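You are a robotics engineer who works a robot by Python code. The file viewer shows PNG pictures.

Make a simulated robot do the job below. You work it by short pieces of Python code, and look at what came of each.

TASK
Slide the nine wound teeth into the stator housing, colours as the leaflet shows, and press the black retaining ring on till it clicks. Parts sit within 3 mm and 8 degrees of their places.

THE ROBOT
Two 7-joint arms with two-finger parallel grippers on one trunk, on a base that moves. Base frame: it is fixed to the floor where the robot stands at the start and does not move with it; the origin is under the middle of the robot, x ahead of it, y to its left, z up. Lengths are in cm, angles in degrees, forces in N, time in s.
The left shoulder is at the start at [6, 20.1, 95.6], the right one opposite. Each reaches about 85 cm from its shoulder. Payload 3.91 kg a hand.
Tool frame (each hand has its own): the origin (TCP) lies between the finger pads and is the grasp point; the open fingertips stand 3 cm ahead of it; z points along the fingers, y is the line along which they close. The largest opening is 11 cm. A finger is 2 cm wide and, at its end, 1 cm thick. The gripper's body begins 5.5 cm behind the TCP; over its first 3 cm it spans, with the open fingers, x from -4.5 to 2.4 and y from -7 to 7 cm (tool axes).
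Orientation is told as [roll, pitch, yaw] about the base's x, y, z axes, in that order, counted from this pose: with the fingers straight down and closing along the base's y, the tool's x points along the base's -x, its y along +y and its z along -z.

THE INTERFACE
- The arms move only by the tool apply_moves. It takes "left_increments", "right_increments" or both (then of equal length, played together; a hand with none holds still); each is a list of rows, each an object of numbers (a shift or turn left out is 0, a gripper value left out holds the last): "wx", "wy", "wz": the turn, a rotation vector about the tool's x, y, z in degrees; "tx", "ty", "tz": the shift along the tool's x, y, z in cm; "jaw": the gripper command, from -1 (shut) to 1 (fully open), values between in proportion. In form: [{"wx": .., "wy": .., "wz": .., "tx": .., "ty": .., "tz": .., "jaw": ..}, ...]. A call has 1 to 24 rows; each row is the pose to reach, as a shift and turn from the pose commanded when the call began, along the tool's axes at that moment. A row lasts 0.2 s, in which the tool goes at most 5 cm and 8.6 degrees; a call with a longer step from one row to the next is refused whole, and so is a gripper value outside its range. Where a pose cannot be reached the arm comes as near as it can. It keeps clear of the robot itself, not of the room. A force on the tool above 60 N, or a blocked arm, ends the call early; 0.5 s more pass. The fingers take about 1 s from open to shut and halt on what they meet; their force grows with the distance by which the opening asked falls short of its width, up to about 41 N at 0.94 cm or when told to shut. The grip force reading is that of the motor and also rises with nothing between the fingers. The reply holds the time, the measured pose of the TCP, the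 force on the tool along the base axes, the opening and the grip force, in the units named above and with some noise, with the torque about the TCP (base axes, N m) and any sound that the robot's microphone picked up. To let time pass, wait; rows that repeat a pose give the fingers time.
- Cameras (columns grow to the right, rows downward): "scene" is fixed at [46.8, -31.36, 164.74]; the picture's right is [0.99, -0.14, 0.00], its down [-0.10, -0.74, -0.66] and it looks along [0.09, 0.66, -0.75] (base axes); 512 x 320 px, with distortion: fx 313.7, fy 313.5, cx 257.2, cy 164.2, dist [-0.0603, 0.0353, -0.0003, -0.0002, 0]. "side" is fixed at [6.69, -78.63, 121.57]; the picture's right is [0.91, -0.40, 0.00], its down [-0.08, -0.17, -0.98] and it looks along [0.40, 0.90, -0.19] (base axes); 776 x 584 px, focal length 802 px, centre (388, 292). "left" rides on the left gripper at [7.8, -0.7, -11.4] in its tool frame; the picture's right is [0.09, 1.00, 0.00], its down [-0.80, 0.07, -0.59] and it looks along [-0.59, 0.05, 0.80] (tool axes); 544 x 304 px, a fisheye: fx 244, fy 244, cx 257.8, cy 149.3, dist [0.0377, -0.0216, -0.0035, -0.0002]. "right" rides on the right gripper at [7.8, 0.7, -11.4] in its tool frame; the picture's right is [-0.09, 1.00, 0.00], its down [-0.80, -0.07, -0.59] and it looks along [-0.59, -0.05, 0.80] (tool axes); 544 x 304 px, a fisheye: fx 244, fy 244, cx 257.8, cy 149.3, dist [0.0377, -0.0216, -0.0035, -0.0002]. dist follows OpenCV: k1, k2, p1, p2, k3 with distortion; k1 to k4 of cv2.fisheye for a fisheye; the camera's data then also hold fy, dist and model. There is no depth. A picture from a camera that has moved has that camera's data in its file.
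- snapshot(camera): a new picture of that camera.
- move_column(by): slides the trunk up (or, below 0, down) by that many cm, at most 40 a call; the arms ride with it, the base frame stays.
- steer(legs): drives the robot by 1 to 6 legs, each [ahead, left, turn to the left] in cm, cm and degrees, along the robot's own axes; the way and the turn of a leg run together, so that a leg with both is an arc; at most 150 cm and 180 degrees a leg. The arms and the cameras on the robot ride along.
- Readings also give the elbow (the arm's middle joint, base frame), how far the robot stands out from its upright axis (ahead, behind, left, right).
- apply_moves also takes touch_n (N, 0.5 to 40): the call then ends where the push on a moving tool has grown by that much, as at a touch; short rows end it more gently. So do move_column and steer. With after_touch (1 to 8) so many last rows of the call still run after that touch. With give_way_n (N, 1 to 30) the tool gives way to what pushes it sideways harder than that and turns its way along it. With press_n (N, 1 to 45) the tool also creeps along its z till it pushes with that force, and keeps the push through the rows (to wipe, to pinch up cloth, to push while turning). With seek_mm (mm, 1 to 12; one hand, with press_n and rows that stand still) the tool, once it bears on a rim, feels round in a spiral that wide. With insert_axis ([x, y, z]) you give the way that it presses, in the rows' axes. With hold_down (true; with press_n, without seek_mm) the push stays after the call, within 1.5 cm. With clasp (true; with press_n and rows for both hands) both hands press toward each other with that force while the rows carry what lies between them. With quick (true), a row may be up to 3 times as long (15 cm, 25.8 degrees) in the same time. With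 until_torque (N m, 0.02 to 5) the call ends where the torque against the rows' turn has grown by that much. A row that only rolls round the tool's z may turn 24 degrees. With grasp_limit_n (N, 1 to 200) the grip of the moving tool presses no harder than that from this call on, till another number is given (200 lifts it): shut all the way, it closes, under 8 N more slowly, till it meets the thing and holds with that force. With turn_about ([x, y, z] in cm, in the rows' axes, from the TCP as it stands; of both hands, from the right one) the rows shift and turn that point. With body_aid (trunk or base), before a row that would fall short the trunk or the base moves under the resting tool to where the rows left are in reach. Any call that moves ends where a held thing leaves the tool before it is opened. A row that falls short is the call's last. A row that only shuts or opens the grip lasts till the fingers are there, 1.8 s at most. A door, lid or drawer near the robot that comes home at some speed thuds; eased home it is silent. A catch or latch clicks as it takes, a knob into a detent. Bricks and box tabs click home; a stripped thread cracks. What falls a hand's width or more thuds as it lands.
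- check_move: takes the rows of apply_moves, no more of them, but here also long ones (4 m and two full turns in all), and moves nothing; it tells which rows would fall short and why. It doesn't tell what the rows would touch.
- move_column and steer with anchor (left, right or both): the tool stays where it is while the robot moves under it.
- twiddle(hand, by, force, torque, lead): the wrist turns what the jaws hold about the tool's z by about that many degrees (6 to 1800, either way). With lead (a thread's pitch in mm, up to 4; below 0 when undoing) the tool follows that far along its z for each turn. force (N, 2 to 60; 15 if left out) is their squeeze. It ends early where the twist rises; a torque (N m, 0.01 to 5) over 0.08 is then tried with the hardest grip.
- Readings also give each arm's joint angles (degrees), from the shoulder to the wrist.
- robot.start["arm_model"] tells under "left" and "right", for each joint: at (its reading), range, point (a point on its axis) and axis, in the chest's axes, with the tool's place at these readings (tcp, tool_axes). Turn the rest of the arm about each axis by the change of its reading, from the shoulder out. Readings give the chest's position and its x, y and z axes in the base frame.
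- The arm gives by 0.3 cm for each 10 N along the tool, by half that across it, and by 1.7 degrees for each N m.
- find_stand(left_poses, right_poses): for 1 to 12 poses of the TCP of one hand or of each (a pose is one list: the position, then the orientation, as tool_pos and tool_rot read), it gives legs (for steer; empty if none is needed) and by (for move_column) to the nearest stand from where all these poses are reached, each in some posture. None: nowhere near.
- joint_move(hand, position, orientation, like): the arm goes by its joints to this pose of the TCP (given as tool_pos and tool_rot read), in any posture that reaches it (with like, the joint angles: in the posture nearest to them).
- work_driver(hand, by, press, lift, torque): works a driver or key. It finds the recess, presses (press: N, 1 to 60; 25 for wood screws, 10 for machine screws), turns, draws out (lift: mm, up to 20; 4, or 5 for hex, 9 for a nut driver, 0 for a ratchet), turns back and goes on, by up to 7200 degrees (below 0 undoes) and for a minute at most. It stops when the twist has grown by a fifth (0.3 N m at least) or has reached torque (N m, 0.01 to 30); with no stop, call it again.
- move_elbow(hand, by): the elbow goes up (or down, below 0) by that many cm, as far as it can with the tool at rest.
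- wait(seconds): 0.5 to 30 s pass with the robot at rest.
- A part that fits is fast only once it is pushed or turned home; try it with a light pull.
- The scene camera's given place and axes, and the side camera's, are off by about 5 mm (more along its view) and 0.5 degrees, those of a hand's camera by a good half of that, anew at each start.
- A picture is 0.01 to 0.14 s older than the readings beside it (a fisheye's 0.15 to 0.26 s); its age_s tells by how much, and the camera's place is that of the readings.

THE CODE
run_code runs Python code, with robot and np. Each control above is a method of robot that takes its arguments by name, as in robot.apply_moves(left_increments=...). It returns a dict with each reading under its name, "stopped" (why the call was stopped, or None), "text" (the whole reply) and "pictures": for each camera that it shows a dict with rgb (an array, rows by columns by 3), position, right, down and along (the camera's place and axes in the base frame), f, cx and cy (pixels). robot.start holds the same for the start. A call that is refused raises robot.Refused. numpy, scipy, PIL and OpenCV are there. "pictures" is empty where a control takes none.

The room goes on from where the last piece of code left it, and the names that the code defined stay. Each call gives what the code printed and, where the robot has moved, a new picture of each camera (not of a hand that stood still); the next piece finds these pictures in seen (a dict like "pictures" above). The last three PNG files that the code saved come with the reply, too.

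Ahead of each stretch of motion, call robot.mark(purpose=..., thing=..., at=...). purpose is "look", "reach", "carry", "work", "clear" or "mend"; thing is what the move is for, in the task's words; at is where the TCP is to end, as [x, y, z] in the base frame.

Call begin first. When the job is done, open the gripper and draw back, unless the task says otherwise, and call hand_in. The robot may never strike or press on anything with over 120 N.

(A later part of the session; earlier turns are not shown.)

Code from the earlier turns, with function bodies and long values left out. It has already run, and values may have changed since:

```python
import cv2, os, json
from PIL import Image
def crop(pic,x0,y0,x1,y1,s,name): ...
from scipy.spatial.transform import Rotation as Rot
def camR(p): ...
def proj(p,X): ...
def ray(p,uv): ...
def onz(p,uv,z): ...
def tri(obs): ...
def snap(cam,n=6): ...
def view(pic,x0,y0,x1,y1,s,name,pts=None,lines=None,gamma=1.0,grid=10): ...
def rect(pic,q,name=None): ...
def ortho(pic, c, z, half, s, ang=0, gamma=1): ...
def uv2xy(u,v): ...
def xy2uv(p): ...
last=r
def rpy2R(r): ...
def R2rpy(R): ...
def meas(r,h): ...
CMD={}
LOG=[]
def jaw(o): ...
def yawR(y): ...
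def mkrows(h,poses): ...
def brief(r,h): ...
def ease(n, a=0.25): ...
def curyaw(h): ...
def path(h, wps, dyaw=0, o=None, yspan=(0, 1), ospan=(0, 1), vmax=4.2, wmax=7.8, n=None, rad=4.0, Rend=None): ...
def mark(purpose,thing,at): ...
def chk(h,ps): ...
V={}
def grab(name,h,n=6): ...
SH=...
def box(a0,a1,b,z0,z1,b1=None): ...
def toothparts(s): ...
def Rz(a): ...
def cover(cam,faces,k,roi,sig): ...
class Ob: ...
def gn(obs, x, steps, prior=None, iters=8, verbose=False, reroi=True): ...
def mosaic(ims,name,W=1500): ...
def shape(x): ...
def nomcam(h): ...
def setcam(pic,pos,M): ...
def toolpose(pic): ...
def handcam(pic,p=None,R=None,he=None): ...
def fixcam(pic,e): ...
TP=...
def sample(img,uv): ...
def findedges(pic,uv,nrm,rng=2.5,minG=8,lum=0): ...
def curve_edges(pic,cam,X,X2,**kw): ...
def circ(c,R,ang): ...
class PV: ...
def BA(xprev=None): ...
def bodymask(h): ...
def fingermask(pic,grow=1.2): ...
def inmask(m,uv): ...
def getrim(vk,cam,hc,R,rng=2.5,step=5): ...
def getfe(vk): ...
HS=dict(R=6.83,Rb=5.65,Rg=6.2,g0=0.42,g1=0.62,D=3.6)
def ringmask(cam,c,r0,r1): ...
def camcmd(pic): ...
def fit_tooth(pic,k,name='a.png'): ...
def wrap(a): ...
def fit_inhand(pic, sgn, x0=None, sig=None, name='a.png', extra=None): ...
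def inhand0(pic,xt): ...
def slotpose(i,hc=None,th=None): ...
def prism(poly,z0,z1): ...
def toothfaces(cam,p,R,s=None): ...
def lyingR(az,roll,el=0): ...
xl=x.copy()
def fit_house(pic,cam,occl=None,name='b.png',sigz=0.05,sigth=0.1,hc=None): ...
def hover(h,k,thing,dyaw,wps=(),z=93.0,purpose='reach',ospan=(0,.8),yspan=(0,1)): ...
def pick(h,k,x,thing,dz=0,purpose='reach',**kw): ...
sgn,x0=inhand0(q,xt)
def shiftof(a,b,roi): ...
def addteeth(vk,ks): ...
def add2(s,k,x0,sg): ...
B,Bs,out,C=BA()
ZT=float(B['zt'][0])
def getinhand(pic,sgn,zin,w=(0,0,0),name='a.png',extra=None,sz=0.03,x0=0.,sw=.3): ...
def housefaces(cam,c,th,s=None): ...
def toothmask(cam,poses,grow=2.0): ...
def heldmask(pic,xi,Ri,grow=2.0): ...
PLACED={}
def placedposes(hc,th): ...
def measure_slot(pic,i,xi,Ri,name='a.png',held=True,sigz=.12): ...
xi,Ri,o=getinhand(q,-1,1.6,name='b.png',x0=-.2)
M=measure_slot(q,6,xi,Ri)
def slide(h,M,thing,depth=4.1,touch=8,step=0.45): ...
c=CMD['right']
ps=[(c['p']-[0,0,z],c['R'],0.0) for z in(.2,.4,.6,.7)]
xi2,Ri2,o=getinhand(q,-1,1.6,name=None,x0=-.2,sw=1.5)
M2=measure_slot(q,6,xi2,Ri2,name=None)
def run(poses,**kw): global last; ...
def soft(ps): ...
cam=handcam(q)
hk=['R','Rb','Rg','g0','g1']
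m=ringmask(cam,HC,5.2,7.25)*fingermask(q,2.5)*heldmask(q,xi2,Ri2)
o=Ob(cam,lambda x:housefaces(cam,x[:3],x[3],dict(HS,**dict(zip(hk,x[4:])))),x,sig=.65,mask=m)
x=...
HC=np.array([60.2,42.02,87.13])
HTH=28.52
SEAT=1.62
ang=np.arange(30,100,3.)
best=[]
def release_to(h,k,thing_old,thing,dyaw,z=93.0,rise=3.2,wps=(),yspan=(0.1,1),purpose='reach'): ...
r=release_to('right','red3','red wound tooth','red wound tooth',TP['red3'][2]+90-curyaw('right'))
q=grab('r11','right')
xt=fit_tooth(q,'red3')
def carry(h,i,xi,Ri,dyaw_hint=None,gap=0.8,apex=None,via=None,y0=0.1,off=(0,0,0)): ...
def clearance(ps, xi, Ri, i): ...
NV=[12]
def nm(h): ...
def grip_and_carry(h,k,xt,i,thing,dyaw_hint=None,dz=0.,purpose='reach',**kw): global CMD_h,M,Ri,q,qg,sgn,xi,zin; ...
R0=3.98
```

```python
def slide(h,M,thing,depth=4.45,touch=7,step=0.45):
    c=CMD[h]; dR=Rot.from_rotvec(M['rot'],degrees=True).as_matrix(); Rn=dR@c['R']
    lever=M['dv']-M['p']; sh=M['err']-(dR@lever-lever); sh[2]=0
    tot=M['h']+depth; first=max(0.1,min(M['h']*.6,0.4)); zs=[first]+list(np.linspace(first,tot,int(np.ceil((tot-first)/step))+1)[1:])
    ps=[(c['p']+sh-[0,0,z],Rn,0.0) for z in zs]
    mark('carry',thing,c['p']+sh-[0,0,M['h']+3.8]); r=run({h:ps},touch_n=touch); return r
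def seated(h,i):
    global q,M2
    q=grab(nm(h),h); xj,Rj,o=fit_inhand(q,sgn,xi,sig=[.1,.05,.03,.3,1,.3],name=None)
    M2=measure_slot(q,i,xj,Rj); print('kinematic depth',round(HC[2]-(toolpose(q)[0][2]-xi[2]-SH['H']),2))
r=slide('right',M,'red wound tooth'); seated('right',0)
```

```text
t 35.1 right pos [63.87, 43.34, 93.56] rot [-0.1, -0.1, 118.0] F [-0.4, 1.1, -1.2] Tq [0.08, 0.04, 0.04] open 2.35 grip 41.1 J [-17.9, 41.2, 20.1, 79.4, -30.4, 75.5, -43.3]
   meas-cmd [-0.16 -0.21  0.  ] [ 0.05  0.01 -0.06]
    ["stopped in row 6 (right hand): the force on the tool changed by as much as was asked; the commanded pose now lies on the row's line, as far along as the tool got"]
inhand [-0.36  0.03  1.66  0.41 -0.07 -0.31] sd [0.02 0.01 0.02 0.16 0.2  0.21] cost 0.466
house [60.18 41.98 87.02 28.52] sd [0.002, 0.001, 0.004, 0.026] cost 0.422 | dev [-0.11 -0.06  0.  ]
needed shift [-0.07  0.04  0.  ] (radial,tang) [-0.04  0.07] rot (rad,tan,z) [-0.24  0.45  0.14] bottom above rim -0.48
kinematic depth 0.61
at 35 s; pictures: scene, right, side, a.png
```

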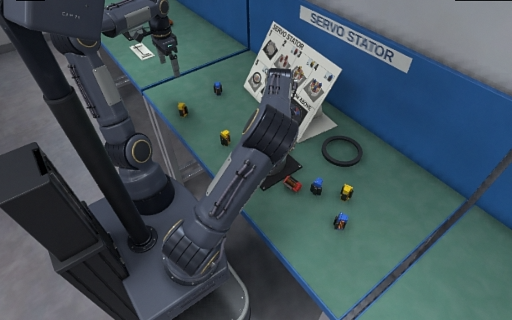

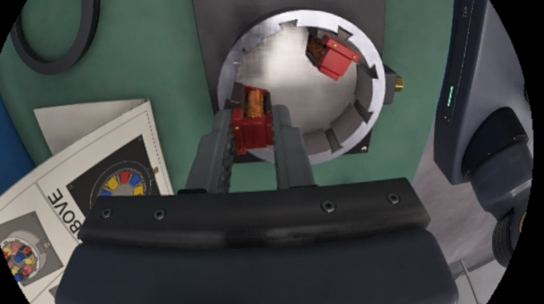

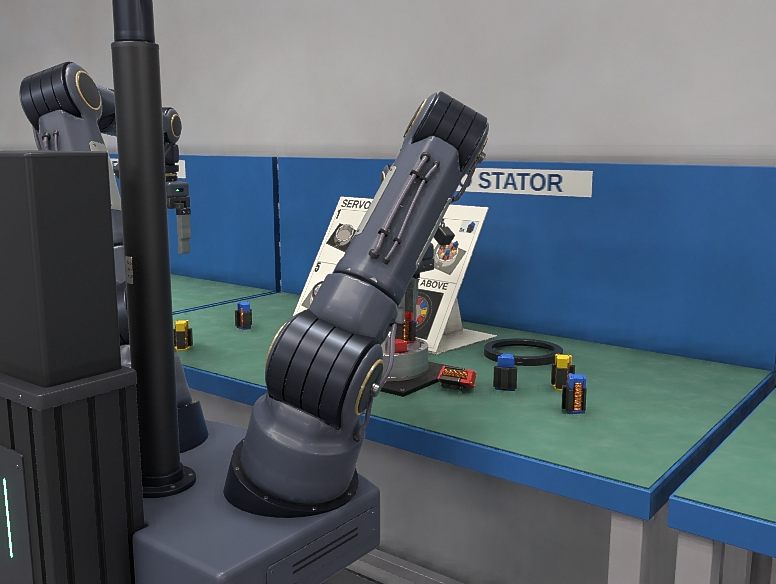

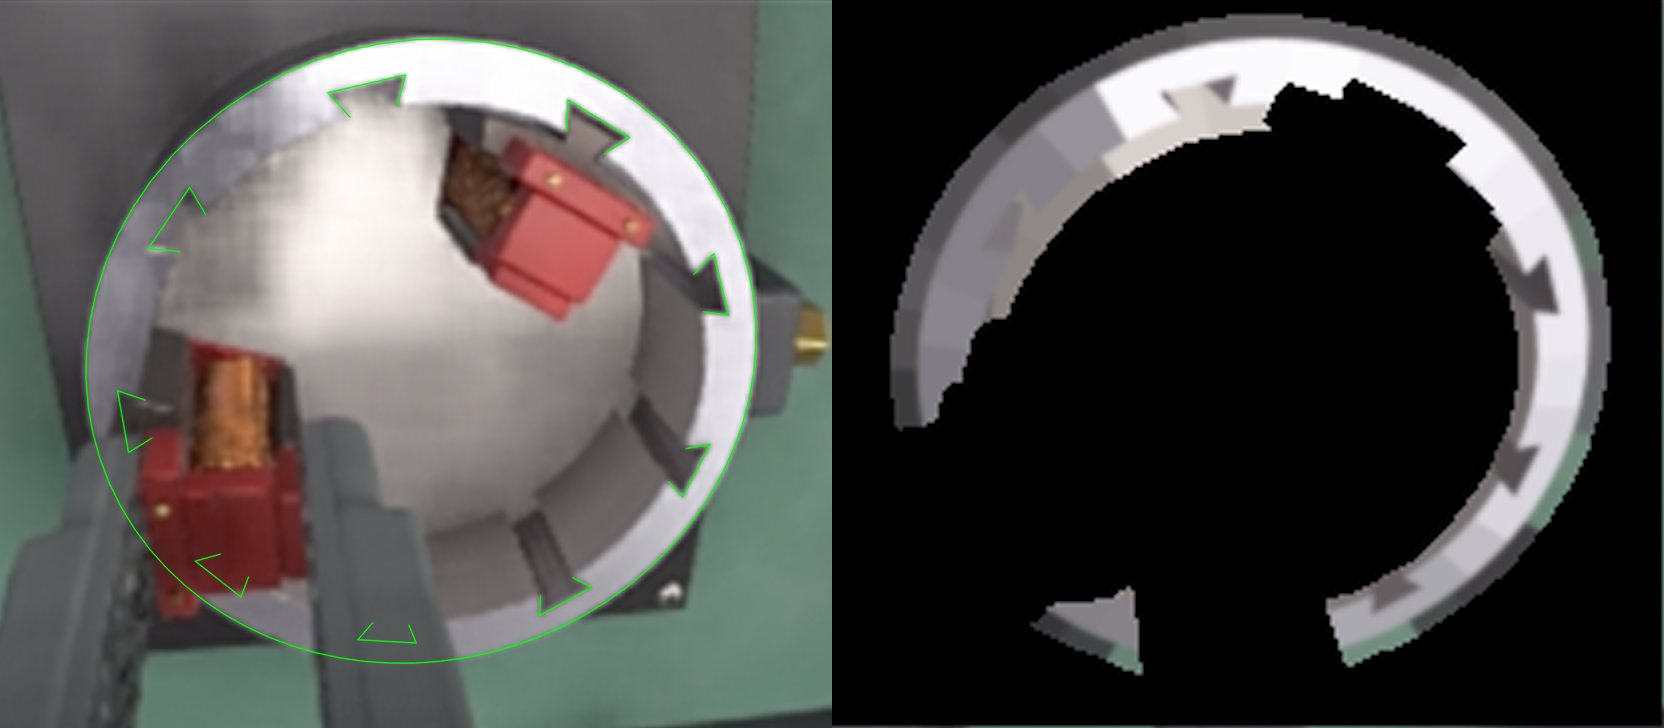

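```python
def fit_seated(pic,i,xh,show=None):
    cam=handcam(pic); ps_,Rs=slotpose(i,xh[:3],xh[3]); x=np.array([0,0,SEAT,0,0,0.])
    m=fingermask(pic,1.5)
    # leave out what the housing wall hides: keep only the inside of the bore and the cap
    others=[(a,b) for j,(a,b) in zip(PLACED,placedposes(xh[:3],xh[3])) if j!=i]
    s2=dict(SH); s2['hb']=SH['hi']-0.02
    cap=np.zeros((304,544),np.uint8); hull=np.array([[a,b,z] for a in(-1.2,1.2) for b in (-1,1) for z in(0,-1.5)],float); hull[:,1]*=np.where(hull[:,0]>0,1.25,.8)
    cv2.fillConvexPoly(cap,cv2.convexHull(np.round(proj(cam,ps_+[0,0,SEAT]+hull@Rs.T)).astype(np.int32)),1); cap=cv2.dilate(cap,np.ones((5,5),np.uint8))
    o=Ob(cam,lambda x:toothfaces(cam,ps_+Rs@x[:3],Rs@Rot.from_rotvec(x[3:],degrees=True).as_matrix()),x,sig=.65,mask=m*cap,pad=2)
    x,sg=gn([(o,list(range(6)))],x,[.03]*3+[.8]*3,prior=(x.copy(),np.array([.3,.3,.03,.5,.5,3])),iters=12)
    print('seated',i,'r',round(R0+x[0],2),x,round(o.solve(x),2)); return x,o
x6,o=fit_seated(q,6,M2['x']); im1=o.show(x6,8)
qq=V['r14']; x6b,o=fit_seated(qq,6,M['x'])
cam=handcam(q); ps_,Rs=slotpose(6,M2['x'][:3],M2['x'][3]); im=ortho(cam,ps_+Rs@[1.2,0,0],M2['x'][2],2.5,160,M2['x'][3]+240,.8).copy()
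for j in range(-2,3):
    for i in range(-4,5): cv2.circle(im,(400+80*i,400+160*j),1,(0,255,0),-1)
mosaic([im,im1],'a.png',W=1700)
view(q,215,70,285,160,12,'b.png',gamma=.6)
print([k for k in V])
```

```text
seated 6 r 3.96 [-0.02  0.04  1.65  0.35  0.31  0.19] 0.43
seated 6 r 3.95 [-0.03  0.04  1.63  0.22  0.11 -0.42] 0.45
['l1', 'l0', 'r1', 'r0', 'r2', 'sc', 'sc0', 'sd', 'r3', 'r4', 'sd4', 'sc4', 'r5', 'r6', 'r7', 'sd7', 'r8', 'r9', 'r10', 'r11', 'r13', 'r14', 'r15']
at 35 s; pictures: a.png, b.png
```

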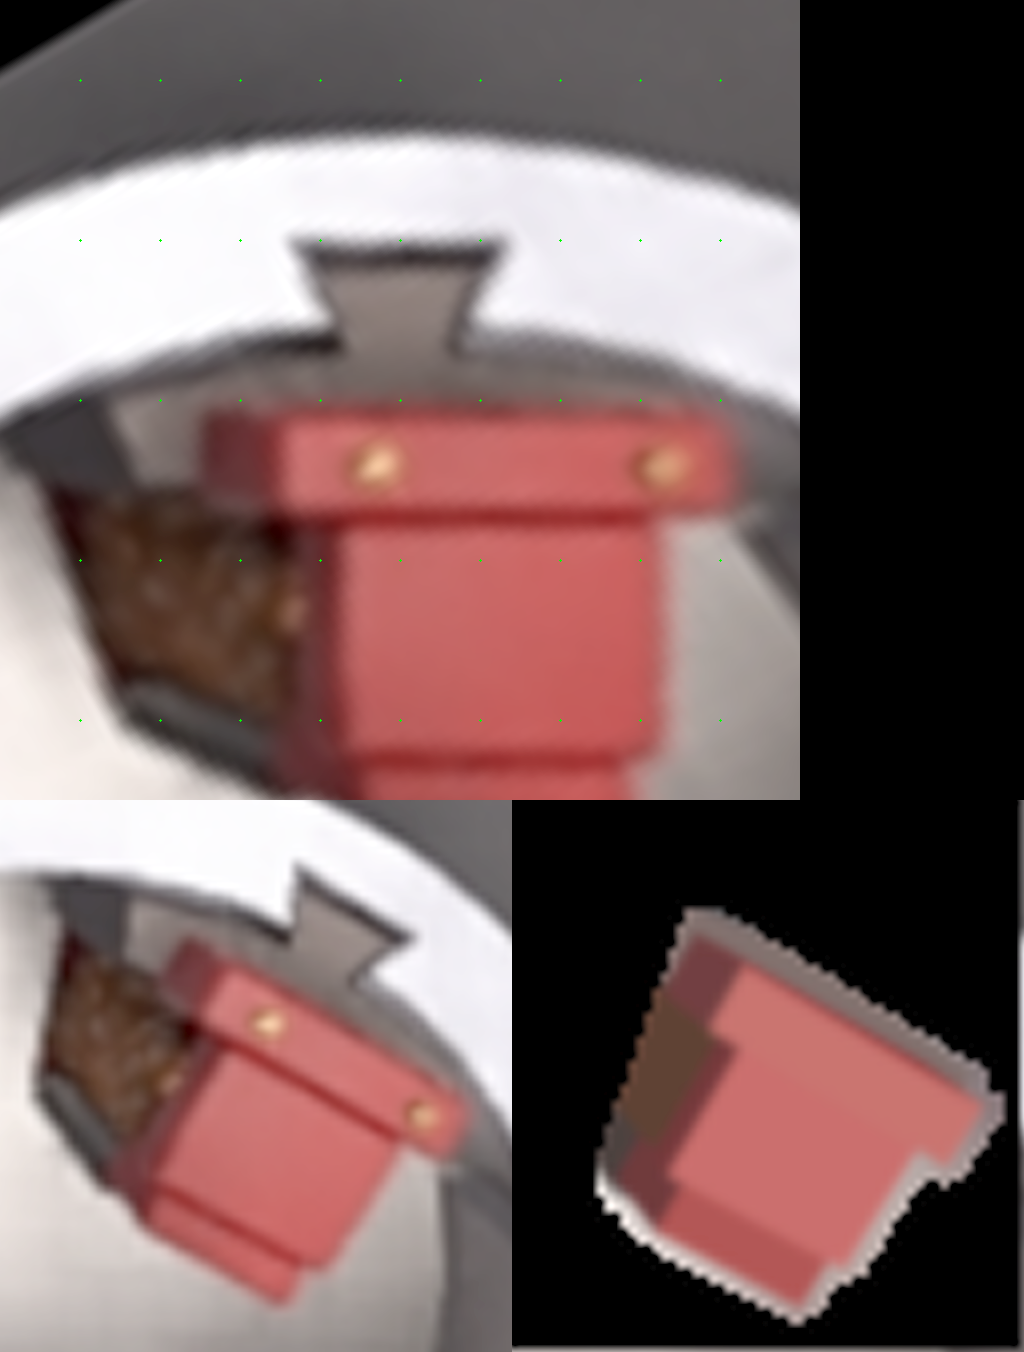

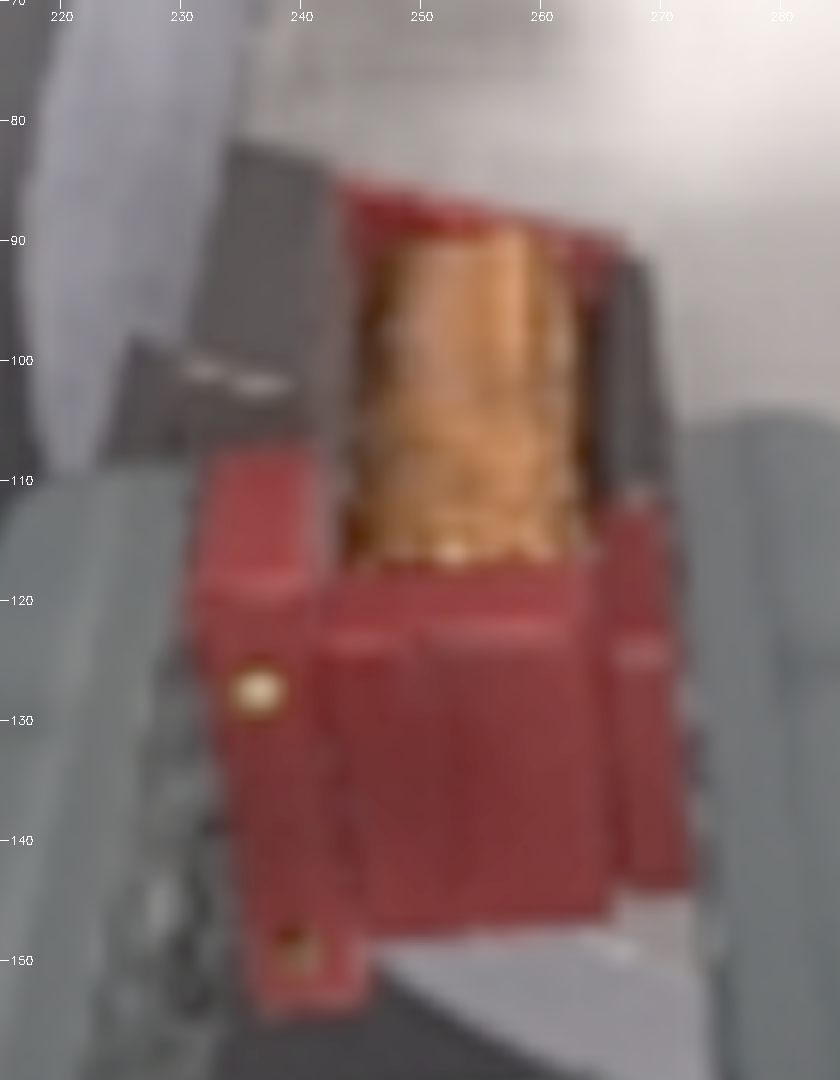

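```python
def nudge(h,M,rad,tang,thing,depth=4.45,touch=7,step=0.45,up=0.12):
    c=CMD[h]; sh=M['Rs']@[rad,tang,0]; tot=M['h']+depth
    zs=[-up,0.1]+list(np.linspace(0.1,tot,int(np.ceil((tot-.1)/step))+1)[1:])
    ps=[(c['p']+sh-[0,0,z],c['R'],0.0) for z in zs]
    mark('mend',thing,c['p']+sh-[0,0,M['h']+3.8]); return run({h:ps},touch_n=touch)
r=nudge('right',M2,-0.05,0.12,'red wound tooth'); seated('right',0)
```

```text
t 38.0 right pos [63.86, 43.69, 90.36] rot [0.1, -0.1, 118.1] F [0.0, -1.1, -0.2] Tq [-0.02, 0.04, -0.01] open 2.35 grip 41.2 J [-17.3, 43.4, 19.1, 82.1, -31.6, 71.0, -42.3]
   meas-cmd [-0.07  0.06  0.  ] [-0.04  0.19  0.04]
    ["stopped in row 11 (right hand): the force on the tool changed by as much as was asked; the commanded pose now lies on the row's line, as far along as the tool got"]
inhand [-0.44  0.    1.72 -0.07  0.57  0.16] sd [0.02 0.01 0.02 0.19 0.24 0.23] cost 0.476
house [60.16 42.1  87.14 28.47] sd [0.002, 0.001, 0.003, 0.022] cost 0.415 | dev [-0.02  0.04  0.03]
needed shift [-0.05  0.    0.  ] (radial,tang) [-0.05  0.03] rot (rad,tan,z) [ 0.47 -0.15  0.54] bottom above rim -3.83
kinematic depth 3.78
at 38 s; pictures: scene, right, side, a.png
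```

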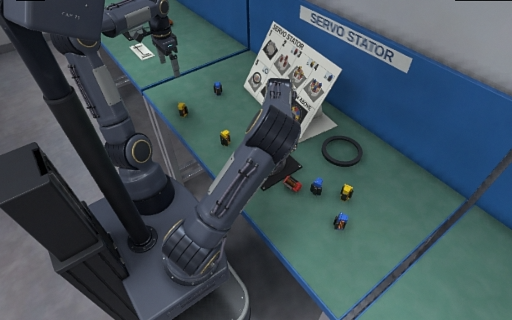

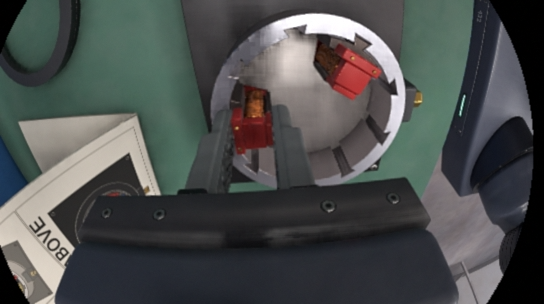

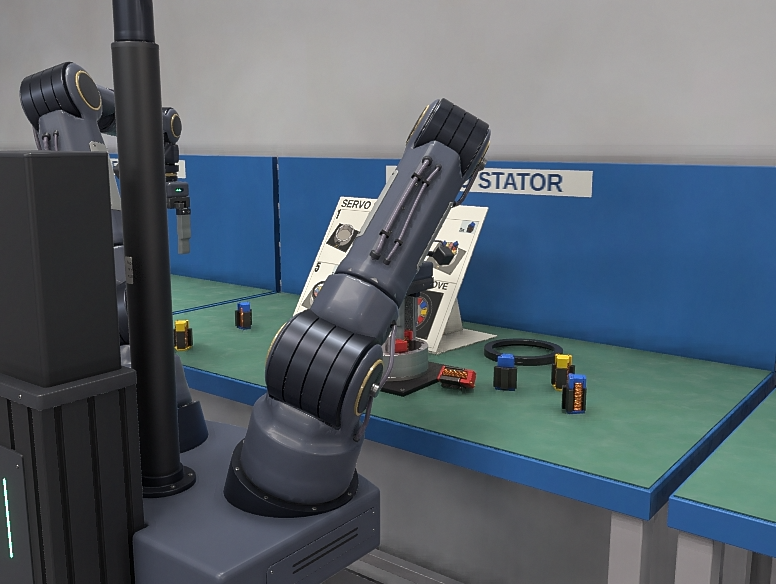

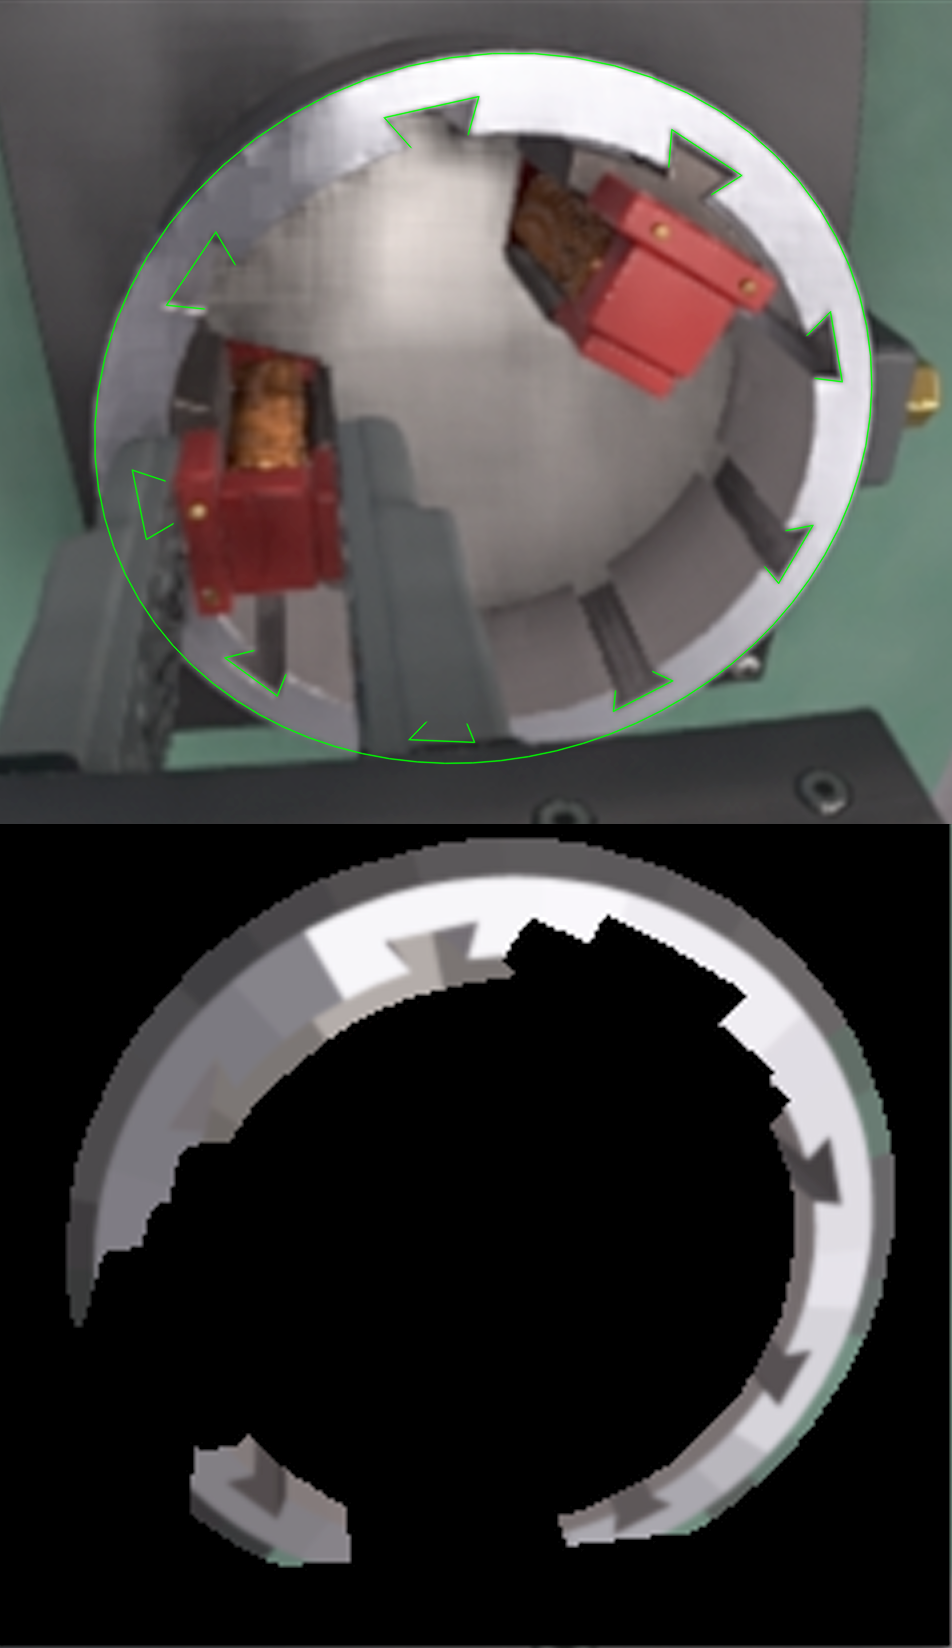

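```python
PLACED[0]='red3'; R0=3.99
# re-measure the lying tooth with the present calibration
x=xl.copy(); cams=[(handcam(V['r4']),.65,None),(handcam(V['r5']),.65,fingermask(V['r5'])),(fixcam(V['sd4'],B['esd']),.45,None)]
obs=[(Ob(cam,lambda x,cam=cam:toothfaces(cam,x[:3],lyingR(*x[3:])),x,sig=s_,mask=m),list(range(6))) for cam,s_,m in cams]
xl,sg=gn(obs,x,[.04]*3+[1,1.5,1],prior=(np.r_[x[:5],0],np.array([1,1,1,10,20,.3])),iters=15); RL=lyingR(*xl[3:]); print(xl)
def toothverts(): 
    bt,sl,k=toothparts(SH); return np.vstack([v for v,n,l in bt+[f for t in sl for f in t[1]]])
print('lowest',(toothverts()@RL.T+xl[:3])[:,2].min(),'table',ZT-SH['H'])
def slantgrasp(xl,t=31,roll=8,low=0.3):
    RL=lyingR(*xl[3:]); e=RL[:,2].copy(); e[2]=0; e/=np.linalg.norm(e); hz=np.cross(e,[0,0,1]); up=np.array([0,0,1.])
    c,s=np.cos(np.radians(roll)),np.sin(np.radians(roll)); y=hz*c+up*s; n=up*c-hz*s
    c,s=np.cos(np.radians(t)),np.sin(np.radians(t)); z=-c*n-s*e; xx=c*e-s*n; yy=np.cross(z,xx); R=np.c_[xx,yy,z]
    W=toothverts()@RL.T; mid=((W@y).max()+(W@y).min())/2; width=np.ptp(W@y)
    tip=xl[:3]-2.75*e+mid*y; 
    corners=np.array([[sx,sy*3.7,0] for sx in(1,-1) for sy in(1,-1)])@R.T
    d=((tip+corners)[:,2].min()-(ZT-SH['H']+low))/-z[2]; tip=tip+z*d
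    return tip-3*z,R,width
pg,Rg,wd=slantgrasp(xl,roll=5,low=.2); print(pg,R2rpy(Rg),wd)
def handpts(o):
    P=[[sx,sy*(o/2+t),z] for sx in(-1,0,1) for sy in(1,-1) for t in(0,1) for z in np.arange(-5.5,3.1,.5)]
    P+=[[sx,sy*(o/2+1.8),z] for sx in(-1,1) for sy in(1,-1) for z in np.arange(-5.5,.6,.5)]
    P+=[[x,y,z] for x in np.linspace(-4.5,2.4,8) for y in np.linspace(-7,7,15) for z in(-5.5,-7,-8.5)]
    P+=[[x,y,z] for x in np.linspace(-4.5,4,6) for y in np.linspace(-7,7,8) for z in(-9,-11,-13)]
    P+=[[5*np.cos(a),5*np.sin(a),z] for a in np.arange(0,6.28,.5) for z in np.arange(-25,-13,2)]
    P+=[[x,y,z] for x,z in((8.84,-10.6),(10.4,-12.7),(6.8,-12.2),(8.3,-14.3)) for y in(-2.5,0,2.5)]
    return np.array(P,float)
STAND=set(TP)-{'red1','red2','red3'}
def room(ps,o=None,skip=()):
    out={}
    for p,R,oo in ps:
        P=p+handpts(o if o else (oo or 3))@R.T
        def cyl(c,rad,top):
            d=np.maximum(np.linalg.norm(P[:,:2]-np.array(c[:2]),axis=1)-rad,0); hgt=P[:,2]-top
            return np.where(d>0,np.hypot(d,np.maximum(hgt,0)),hgt).min()
        D={k:cyl(TP[k],2.2,ZT) for k in STAND if k not in skip}; D['house']=min(cyl(HC,6.9,HC[2]),cyl(HC,5.3,HC[2]+1.8)); D['table']=P[:,2].min()-(ZT-SH['H'])
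        for k,v in D.items(): out[k]=min(out.get(k,99),round(float(v),1))
    return {k:v for k,v in out.items() if v<4}
pre=pg-5.5*Rg[:,2]; print('grasp room',room([(pg,Rg,5.4)]),'pre',room([(pre,Rg,5.4)]))
e=RL[:,2]; Q=Rot.from_rotvec(np.cross(e,[0,0,1])*np.pi/2).as_matrix()
for dy in(0,-15,-25):
    Qy=Rz(dy)@Q; spot=np.r_[uv2xy(64,-24),ZT]; Rp=Qy@Rg; pp=spot+Qy@(pg-xl[:3]); a=(Qy@RL)[:,0]
    print(dy,pp,R2rpy(Rp),'tooth heading',np.degrees(np.arctan2(a[1],a[0])).round(),room([(pp,Rp,5.4)]))
    print(chk('right',[(CMD['right']['p']+[0,0,5],CMD['right']['R'],None),(pre,Rg,None),(pg,Rg,None),(pg+[0,0,6],Rg,None),(pp+[0,0,6],Rp,None),(pp,Rp,None),(np.r_[spot[:2],93],yawR(np.degrees(np.arctan2(a[1],a[0]))-90),None)]))
```

```text
[ 68.09  27.32  84.38 -53.18  26.24  -0.12]
lowest 82.2663200483114 table 81.94934721965643
[66.64 28.81 85.55] [  5.83 -30.87 123.82] 3.511069064979962
grasp room {'blue1': 1.1, 'table': 0.2} pre {'blue1': 1.4}
0 [66.76 10.4  85.24] [  0.    59.   121.82] tooth heading -79.0 {'table': 0.9}
every row is in reach
-15 [66.99 10.61 85.24] [  0.    59.   106.82] tooth heading -94.0 {'blue1': 2.9, 'table': 0.9}
every row is in reach
-25 [67.17 10.71 85.24] [ 0.   59.   96.82] tooth heading -104.0 {'blue1': 1.1, 'blue2': 3.0, 'table': 0.9}
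every row is in reach
at 38 s; pictures: scene, side
```

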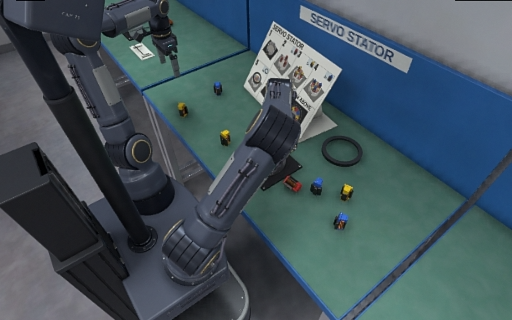

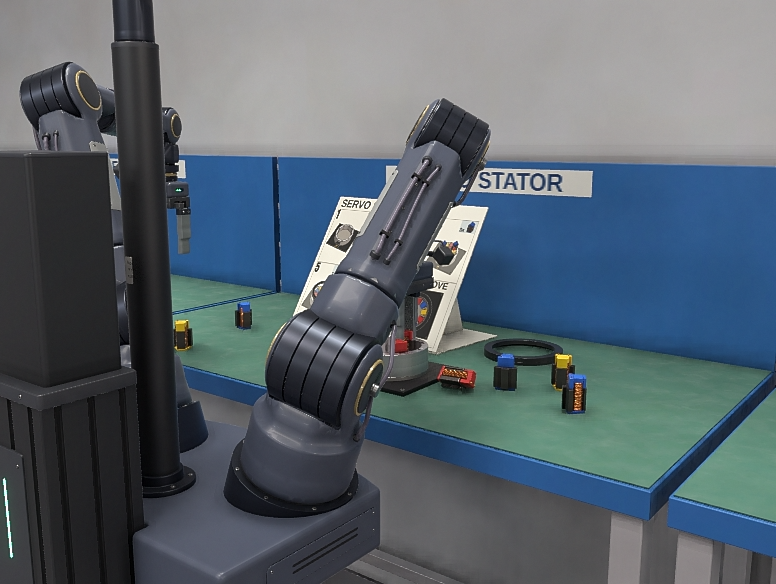

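```python
xl=np.array([68.07,27.38,84.1,-53.6,32,0.]); pg,Rg,wd=slantgrasp(xl,t=30,roll=5,low=.3); pre=pg-5.5*Rg[:,2]; print(pg,pre,wd)
h='right'; c=CMD[h]; p0=c['p'].copy(); mark('clear','red wound tooth',p0+[0,0,4])
r=run({h:[(p0,c['R'],3.3)]})
ps=soft(path(h,[p0+[0,0,4.5],pre-3.5*Rg[:,2]+[0,0,0.5],pre],dyaw=R2rpy(Rg)[2]-curyaw(h),Rend=Rg,o=5.5,ospan=(.15,.7),yspan=(.15,.85),vmax=3.5))
print(len(ps),room(ps[3:]),chk(h,ps))
if r['right_opening']>2.9 and min(room(ps[3:]).values())>0.8:
    mark('mend','fallen red wound tooth',pre); r=run({h:ps}); q=grab(nm(h),h)
    cam=camcmd(q); x=xl.copy(); o=Ob(cam,lambda x:toothfaces(cam,x[:3],lyingR(*x[3:])),x,sig=.65,mask=fingermask(q),pad=2)
    x,sg=gn([(o,list(range(6)))],x,[.03]*3+[1,1.5,1],prior=(x.copy(),np.array([.5,.5,.1,5,3,.3])),iters=20); print(x,sg,toolpose(q)[0]-q['cmd'][0]); Image.fromarray(o.show(x,8)).save('a.png')
```

```text
[66.7  28.69 85.66] [68.66 26.73 90.4 ] 3.427160450192546
t 38.9 right pos [63.86, 43.67, 90.4] rot [0.1, 0.0, 118.1] F [0.2, 0.7, 0.0] Tq [0.0, 0.01, 0.01] open 3.3 grip 0.2 J [-17.4, 43.5, 19.1, 82.0, -31.6, 71.0, -42.3]
   meas-cmd [-0.07  0.04  0.04] [-0.13  0.14  0.04]
    {'left_mean force': [0.17, 0.05, 0.23], 'right_mean force': [-0.39, -0.26, -0.22]}
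11 {'blue1': 1.4, 'house': 2.8} every row is in reach
t 42.1 right pos [68.5, 26.61, 90.44] rot [5.9, -29.7, 123.5] F [-0.2, -0.3, 0.3] Tq [-0.01, 0.02, 0.02] open 5.47 grip 0.1 J [24.2, 27.9, 28.1, 95.6, -3.7, 67.4, -91.3]
   meas-cmd [-0.16 -0.12  0.04] [-0.21 -0.    0.05]
[ 68.32  27.58  84.22 -54.53  30.24   0.3 ] [0.02 0.02 0.02 0.19 0.35 0.19] [-0.02 -0.14  0.06]
at 42 s; pictures: scene, right, side, a.png
```

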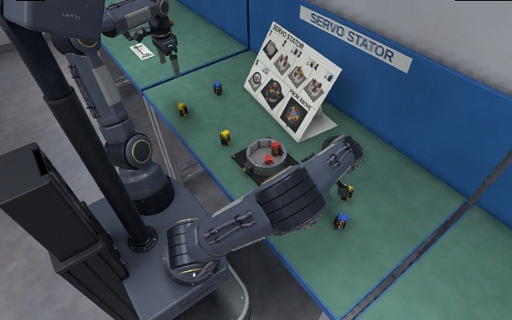

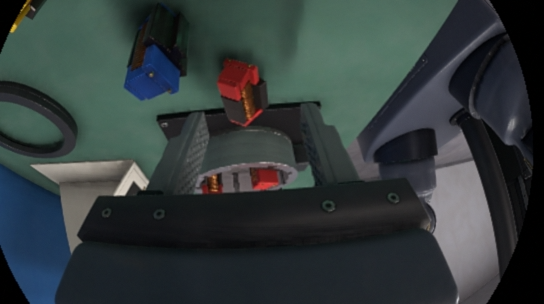

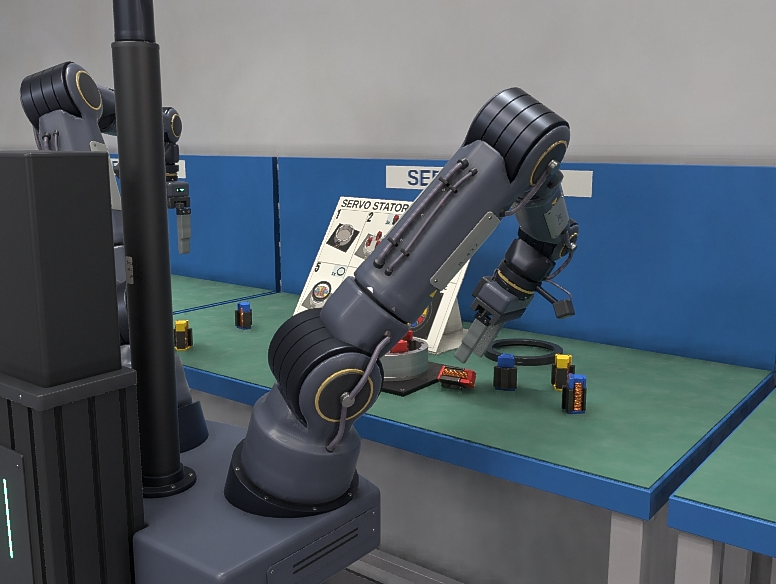

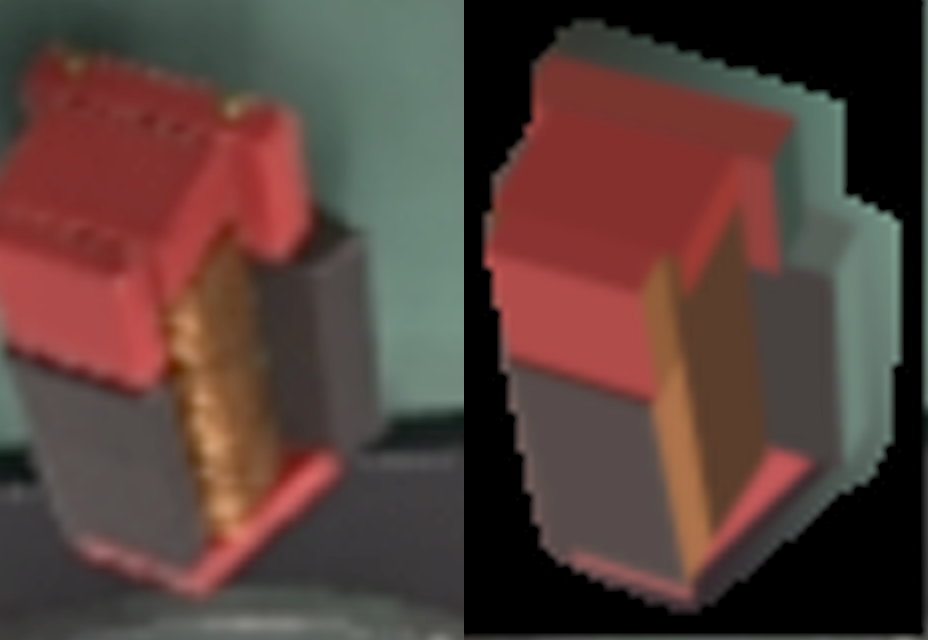

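```python
res=[]
for sh in(0.3,0.6,0.9):
    x=xl.copy(); x[:2]+=sh*np.array([.81,.59]); o=Ob(cam,lambda x:toothfaces(cam,x[:3],lyingR(*x[3:])),x,sig=.7,mask=fingermask(q),pad=4)
    x,sg=gn([(o,list(range(6)))],x,[.04]*3+[1,1.5,1],prior=(x.copy(),np.array([.5,.5,.1,5,3,.3])),iters=25); print(x,o.solve(x)); res.append((o.solve(x),x,o))
_,x,o=min(res,key=lambda t:t[0]); im=o.show(x,7); xl2=x.copy()
xb=fit_tooth(q,'blue1',name='b.png')
S=snap('side',6); sdC=fixcam(S,B['esd'])
def wire(cam,p,R): return [proj(cam,np.vstack([v,v[:1]])) for v,l in toothfaces(cam,p,R)[0]]
mosaic([im,view(sdC,425,335,500,400,10,None,gamma=.7,lines=wire(sdC,xl2[:3],lyingR(*xl2[3:])))],'a.png',W=1700)
print(q['age_s'],R2rpy(toolpose(q)[1]))
```

```text
[ 68.64  27.75  84.09 -49.84  29.92  -1.15] 0.4898937118607183
[ 68.61  27.84  84.   -53.17  33.03  -0.12] 0.38147408307230357
[ 68.62  27.82  84.02 -53.16  33.06  -0.18] 0.3824865299150118
tooth blue1 [  74.43   27.35   87.25 -129.29] prior [  74.43   27.24 -128.38] cost 0.219 tool meas-cmd [-0.02 -0.14  0.06]
0.194 [  5.91 -29.75 123.48]
at 42 s; pictures: b.png, a.png
```

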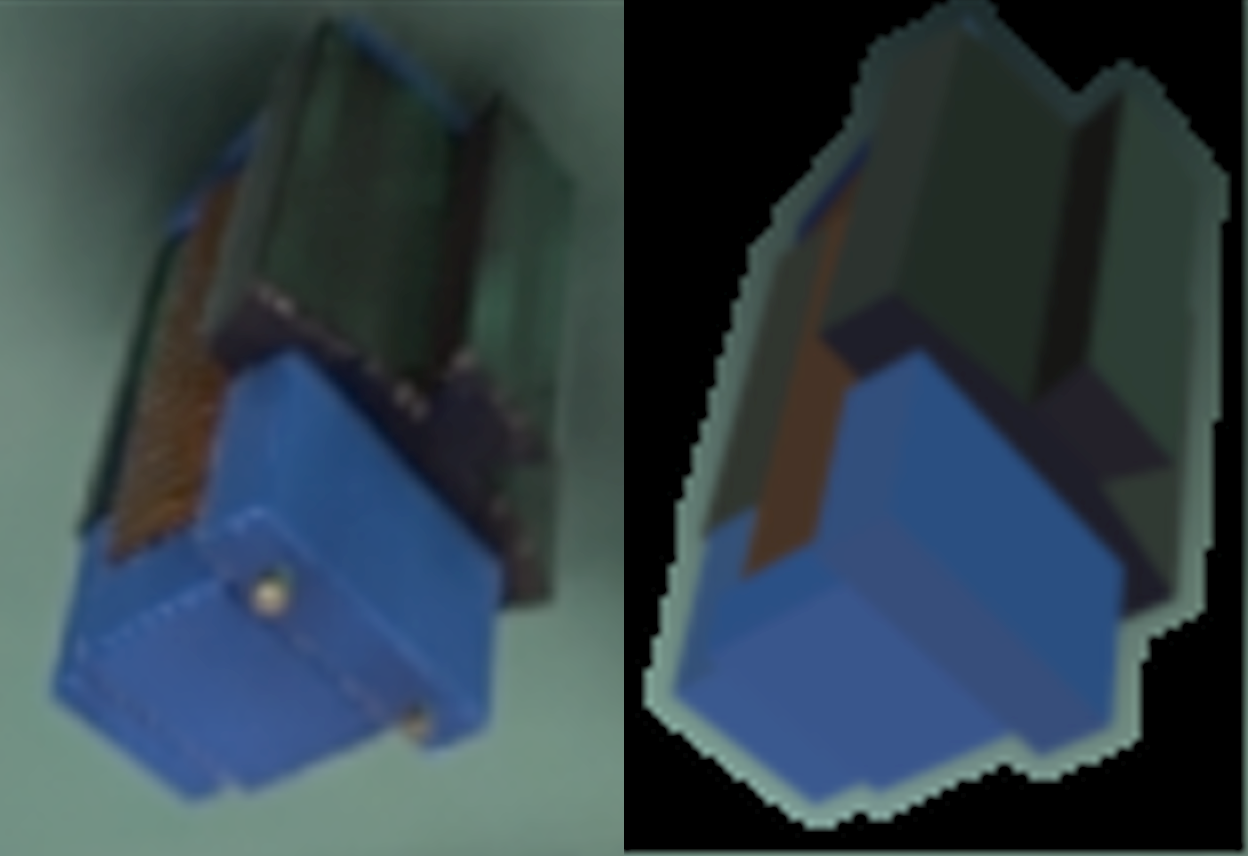

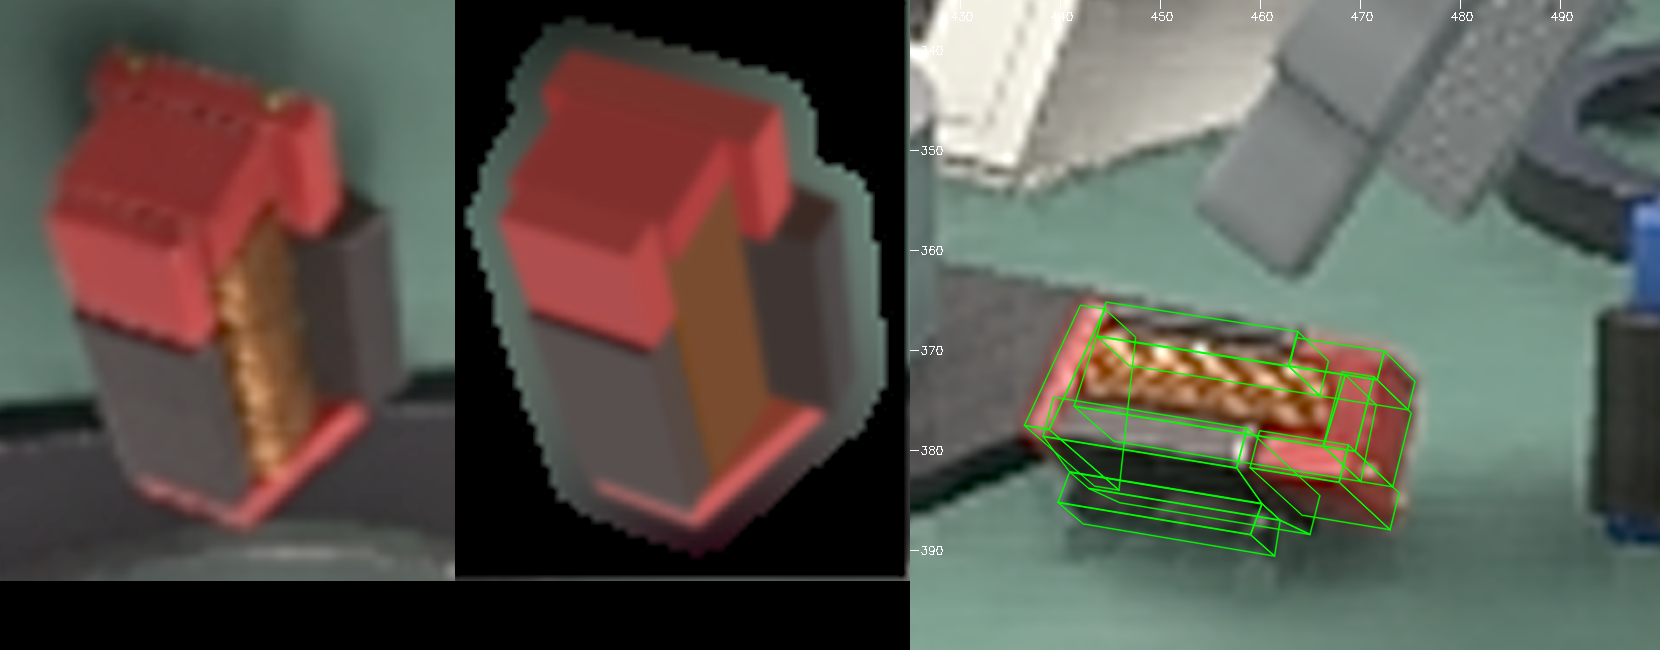

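```python
xl=xl2.copy(); xl[5]=0; pg,Rg,wd=slantgrasp(xl,t=30,roll=5,low=.3); print(pg,room([(pg,Rg,5.5)]))
c=CMD[h]; ps=path(h,[pg-3.8*Rg[:,2],pg],dyaw=R2rpy(Rg)[2]-curyaw(h),Rend=Rg,yspan=(0,.5),vmax=1.8,rad=1); print(len(ps),room(ps,5.5))
if min(v for k,v in room(ps,5.5).items() if k!='table')>0.6:
    ps=soft(ps); ps.append((pg,Rg,0.0))
    mark('mend','fallen red wound tooth',pg); r=run({h:ps}); qg=q=grab(nm(h),h)
    cam=handcam(q); x=xl.copy(); x[:3]+=toolpose(q)[0]-q['cmd'][0]; o=Ob(cam,lambda x:toothfaces(cam,x[:3],lyingR(*x[3:])),x,sig=.65,mask=fingermask(q),pad=3)
    x,sg=gn([(o,list(range(6)))],x,[.03]*3+[1,1.5,1],prior=(x.copy(),np.array([.3,.3,.1,3,6,1])),iters=20); print(x,sg); Image.fromarray(o.show(x,8)).save('a.png'); xl3=x.copy()
    S=snap('side',6); sdC=fixcam(S,B['esd']); view(sdC,425,325,530,400,10,'b.png',gamma=.7)
```

```text
[67.27 29.1  85.66] {'blue1': 1.1, 'table': 0.3}
5 {'blue1': 1.1, 'table': 0.3}
t 44.5 right pos [67.26, 29.14, 85.53] rot [6.0, -30.1, 123.8] F [0.3, -0.4, -0.8] Tq [-0.02, 0.02, 0.01] open 3.46 grip 41.3 J [22.0, 33.7, 27.0, 98.8, -5.9, 58.9, -89.9]
   meas-cmd [-0.01  0.04 -0.13] [ 0.08  0.29 -0.03]
[ 68.66  27.81  84.01 -54.    31.66  -0.06] [0.02 0.02 0.02 0.18 0.29 0.19]
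at 45 s; pictures: scene, right, side, a.png, b.png
```

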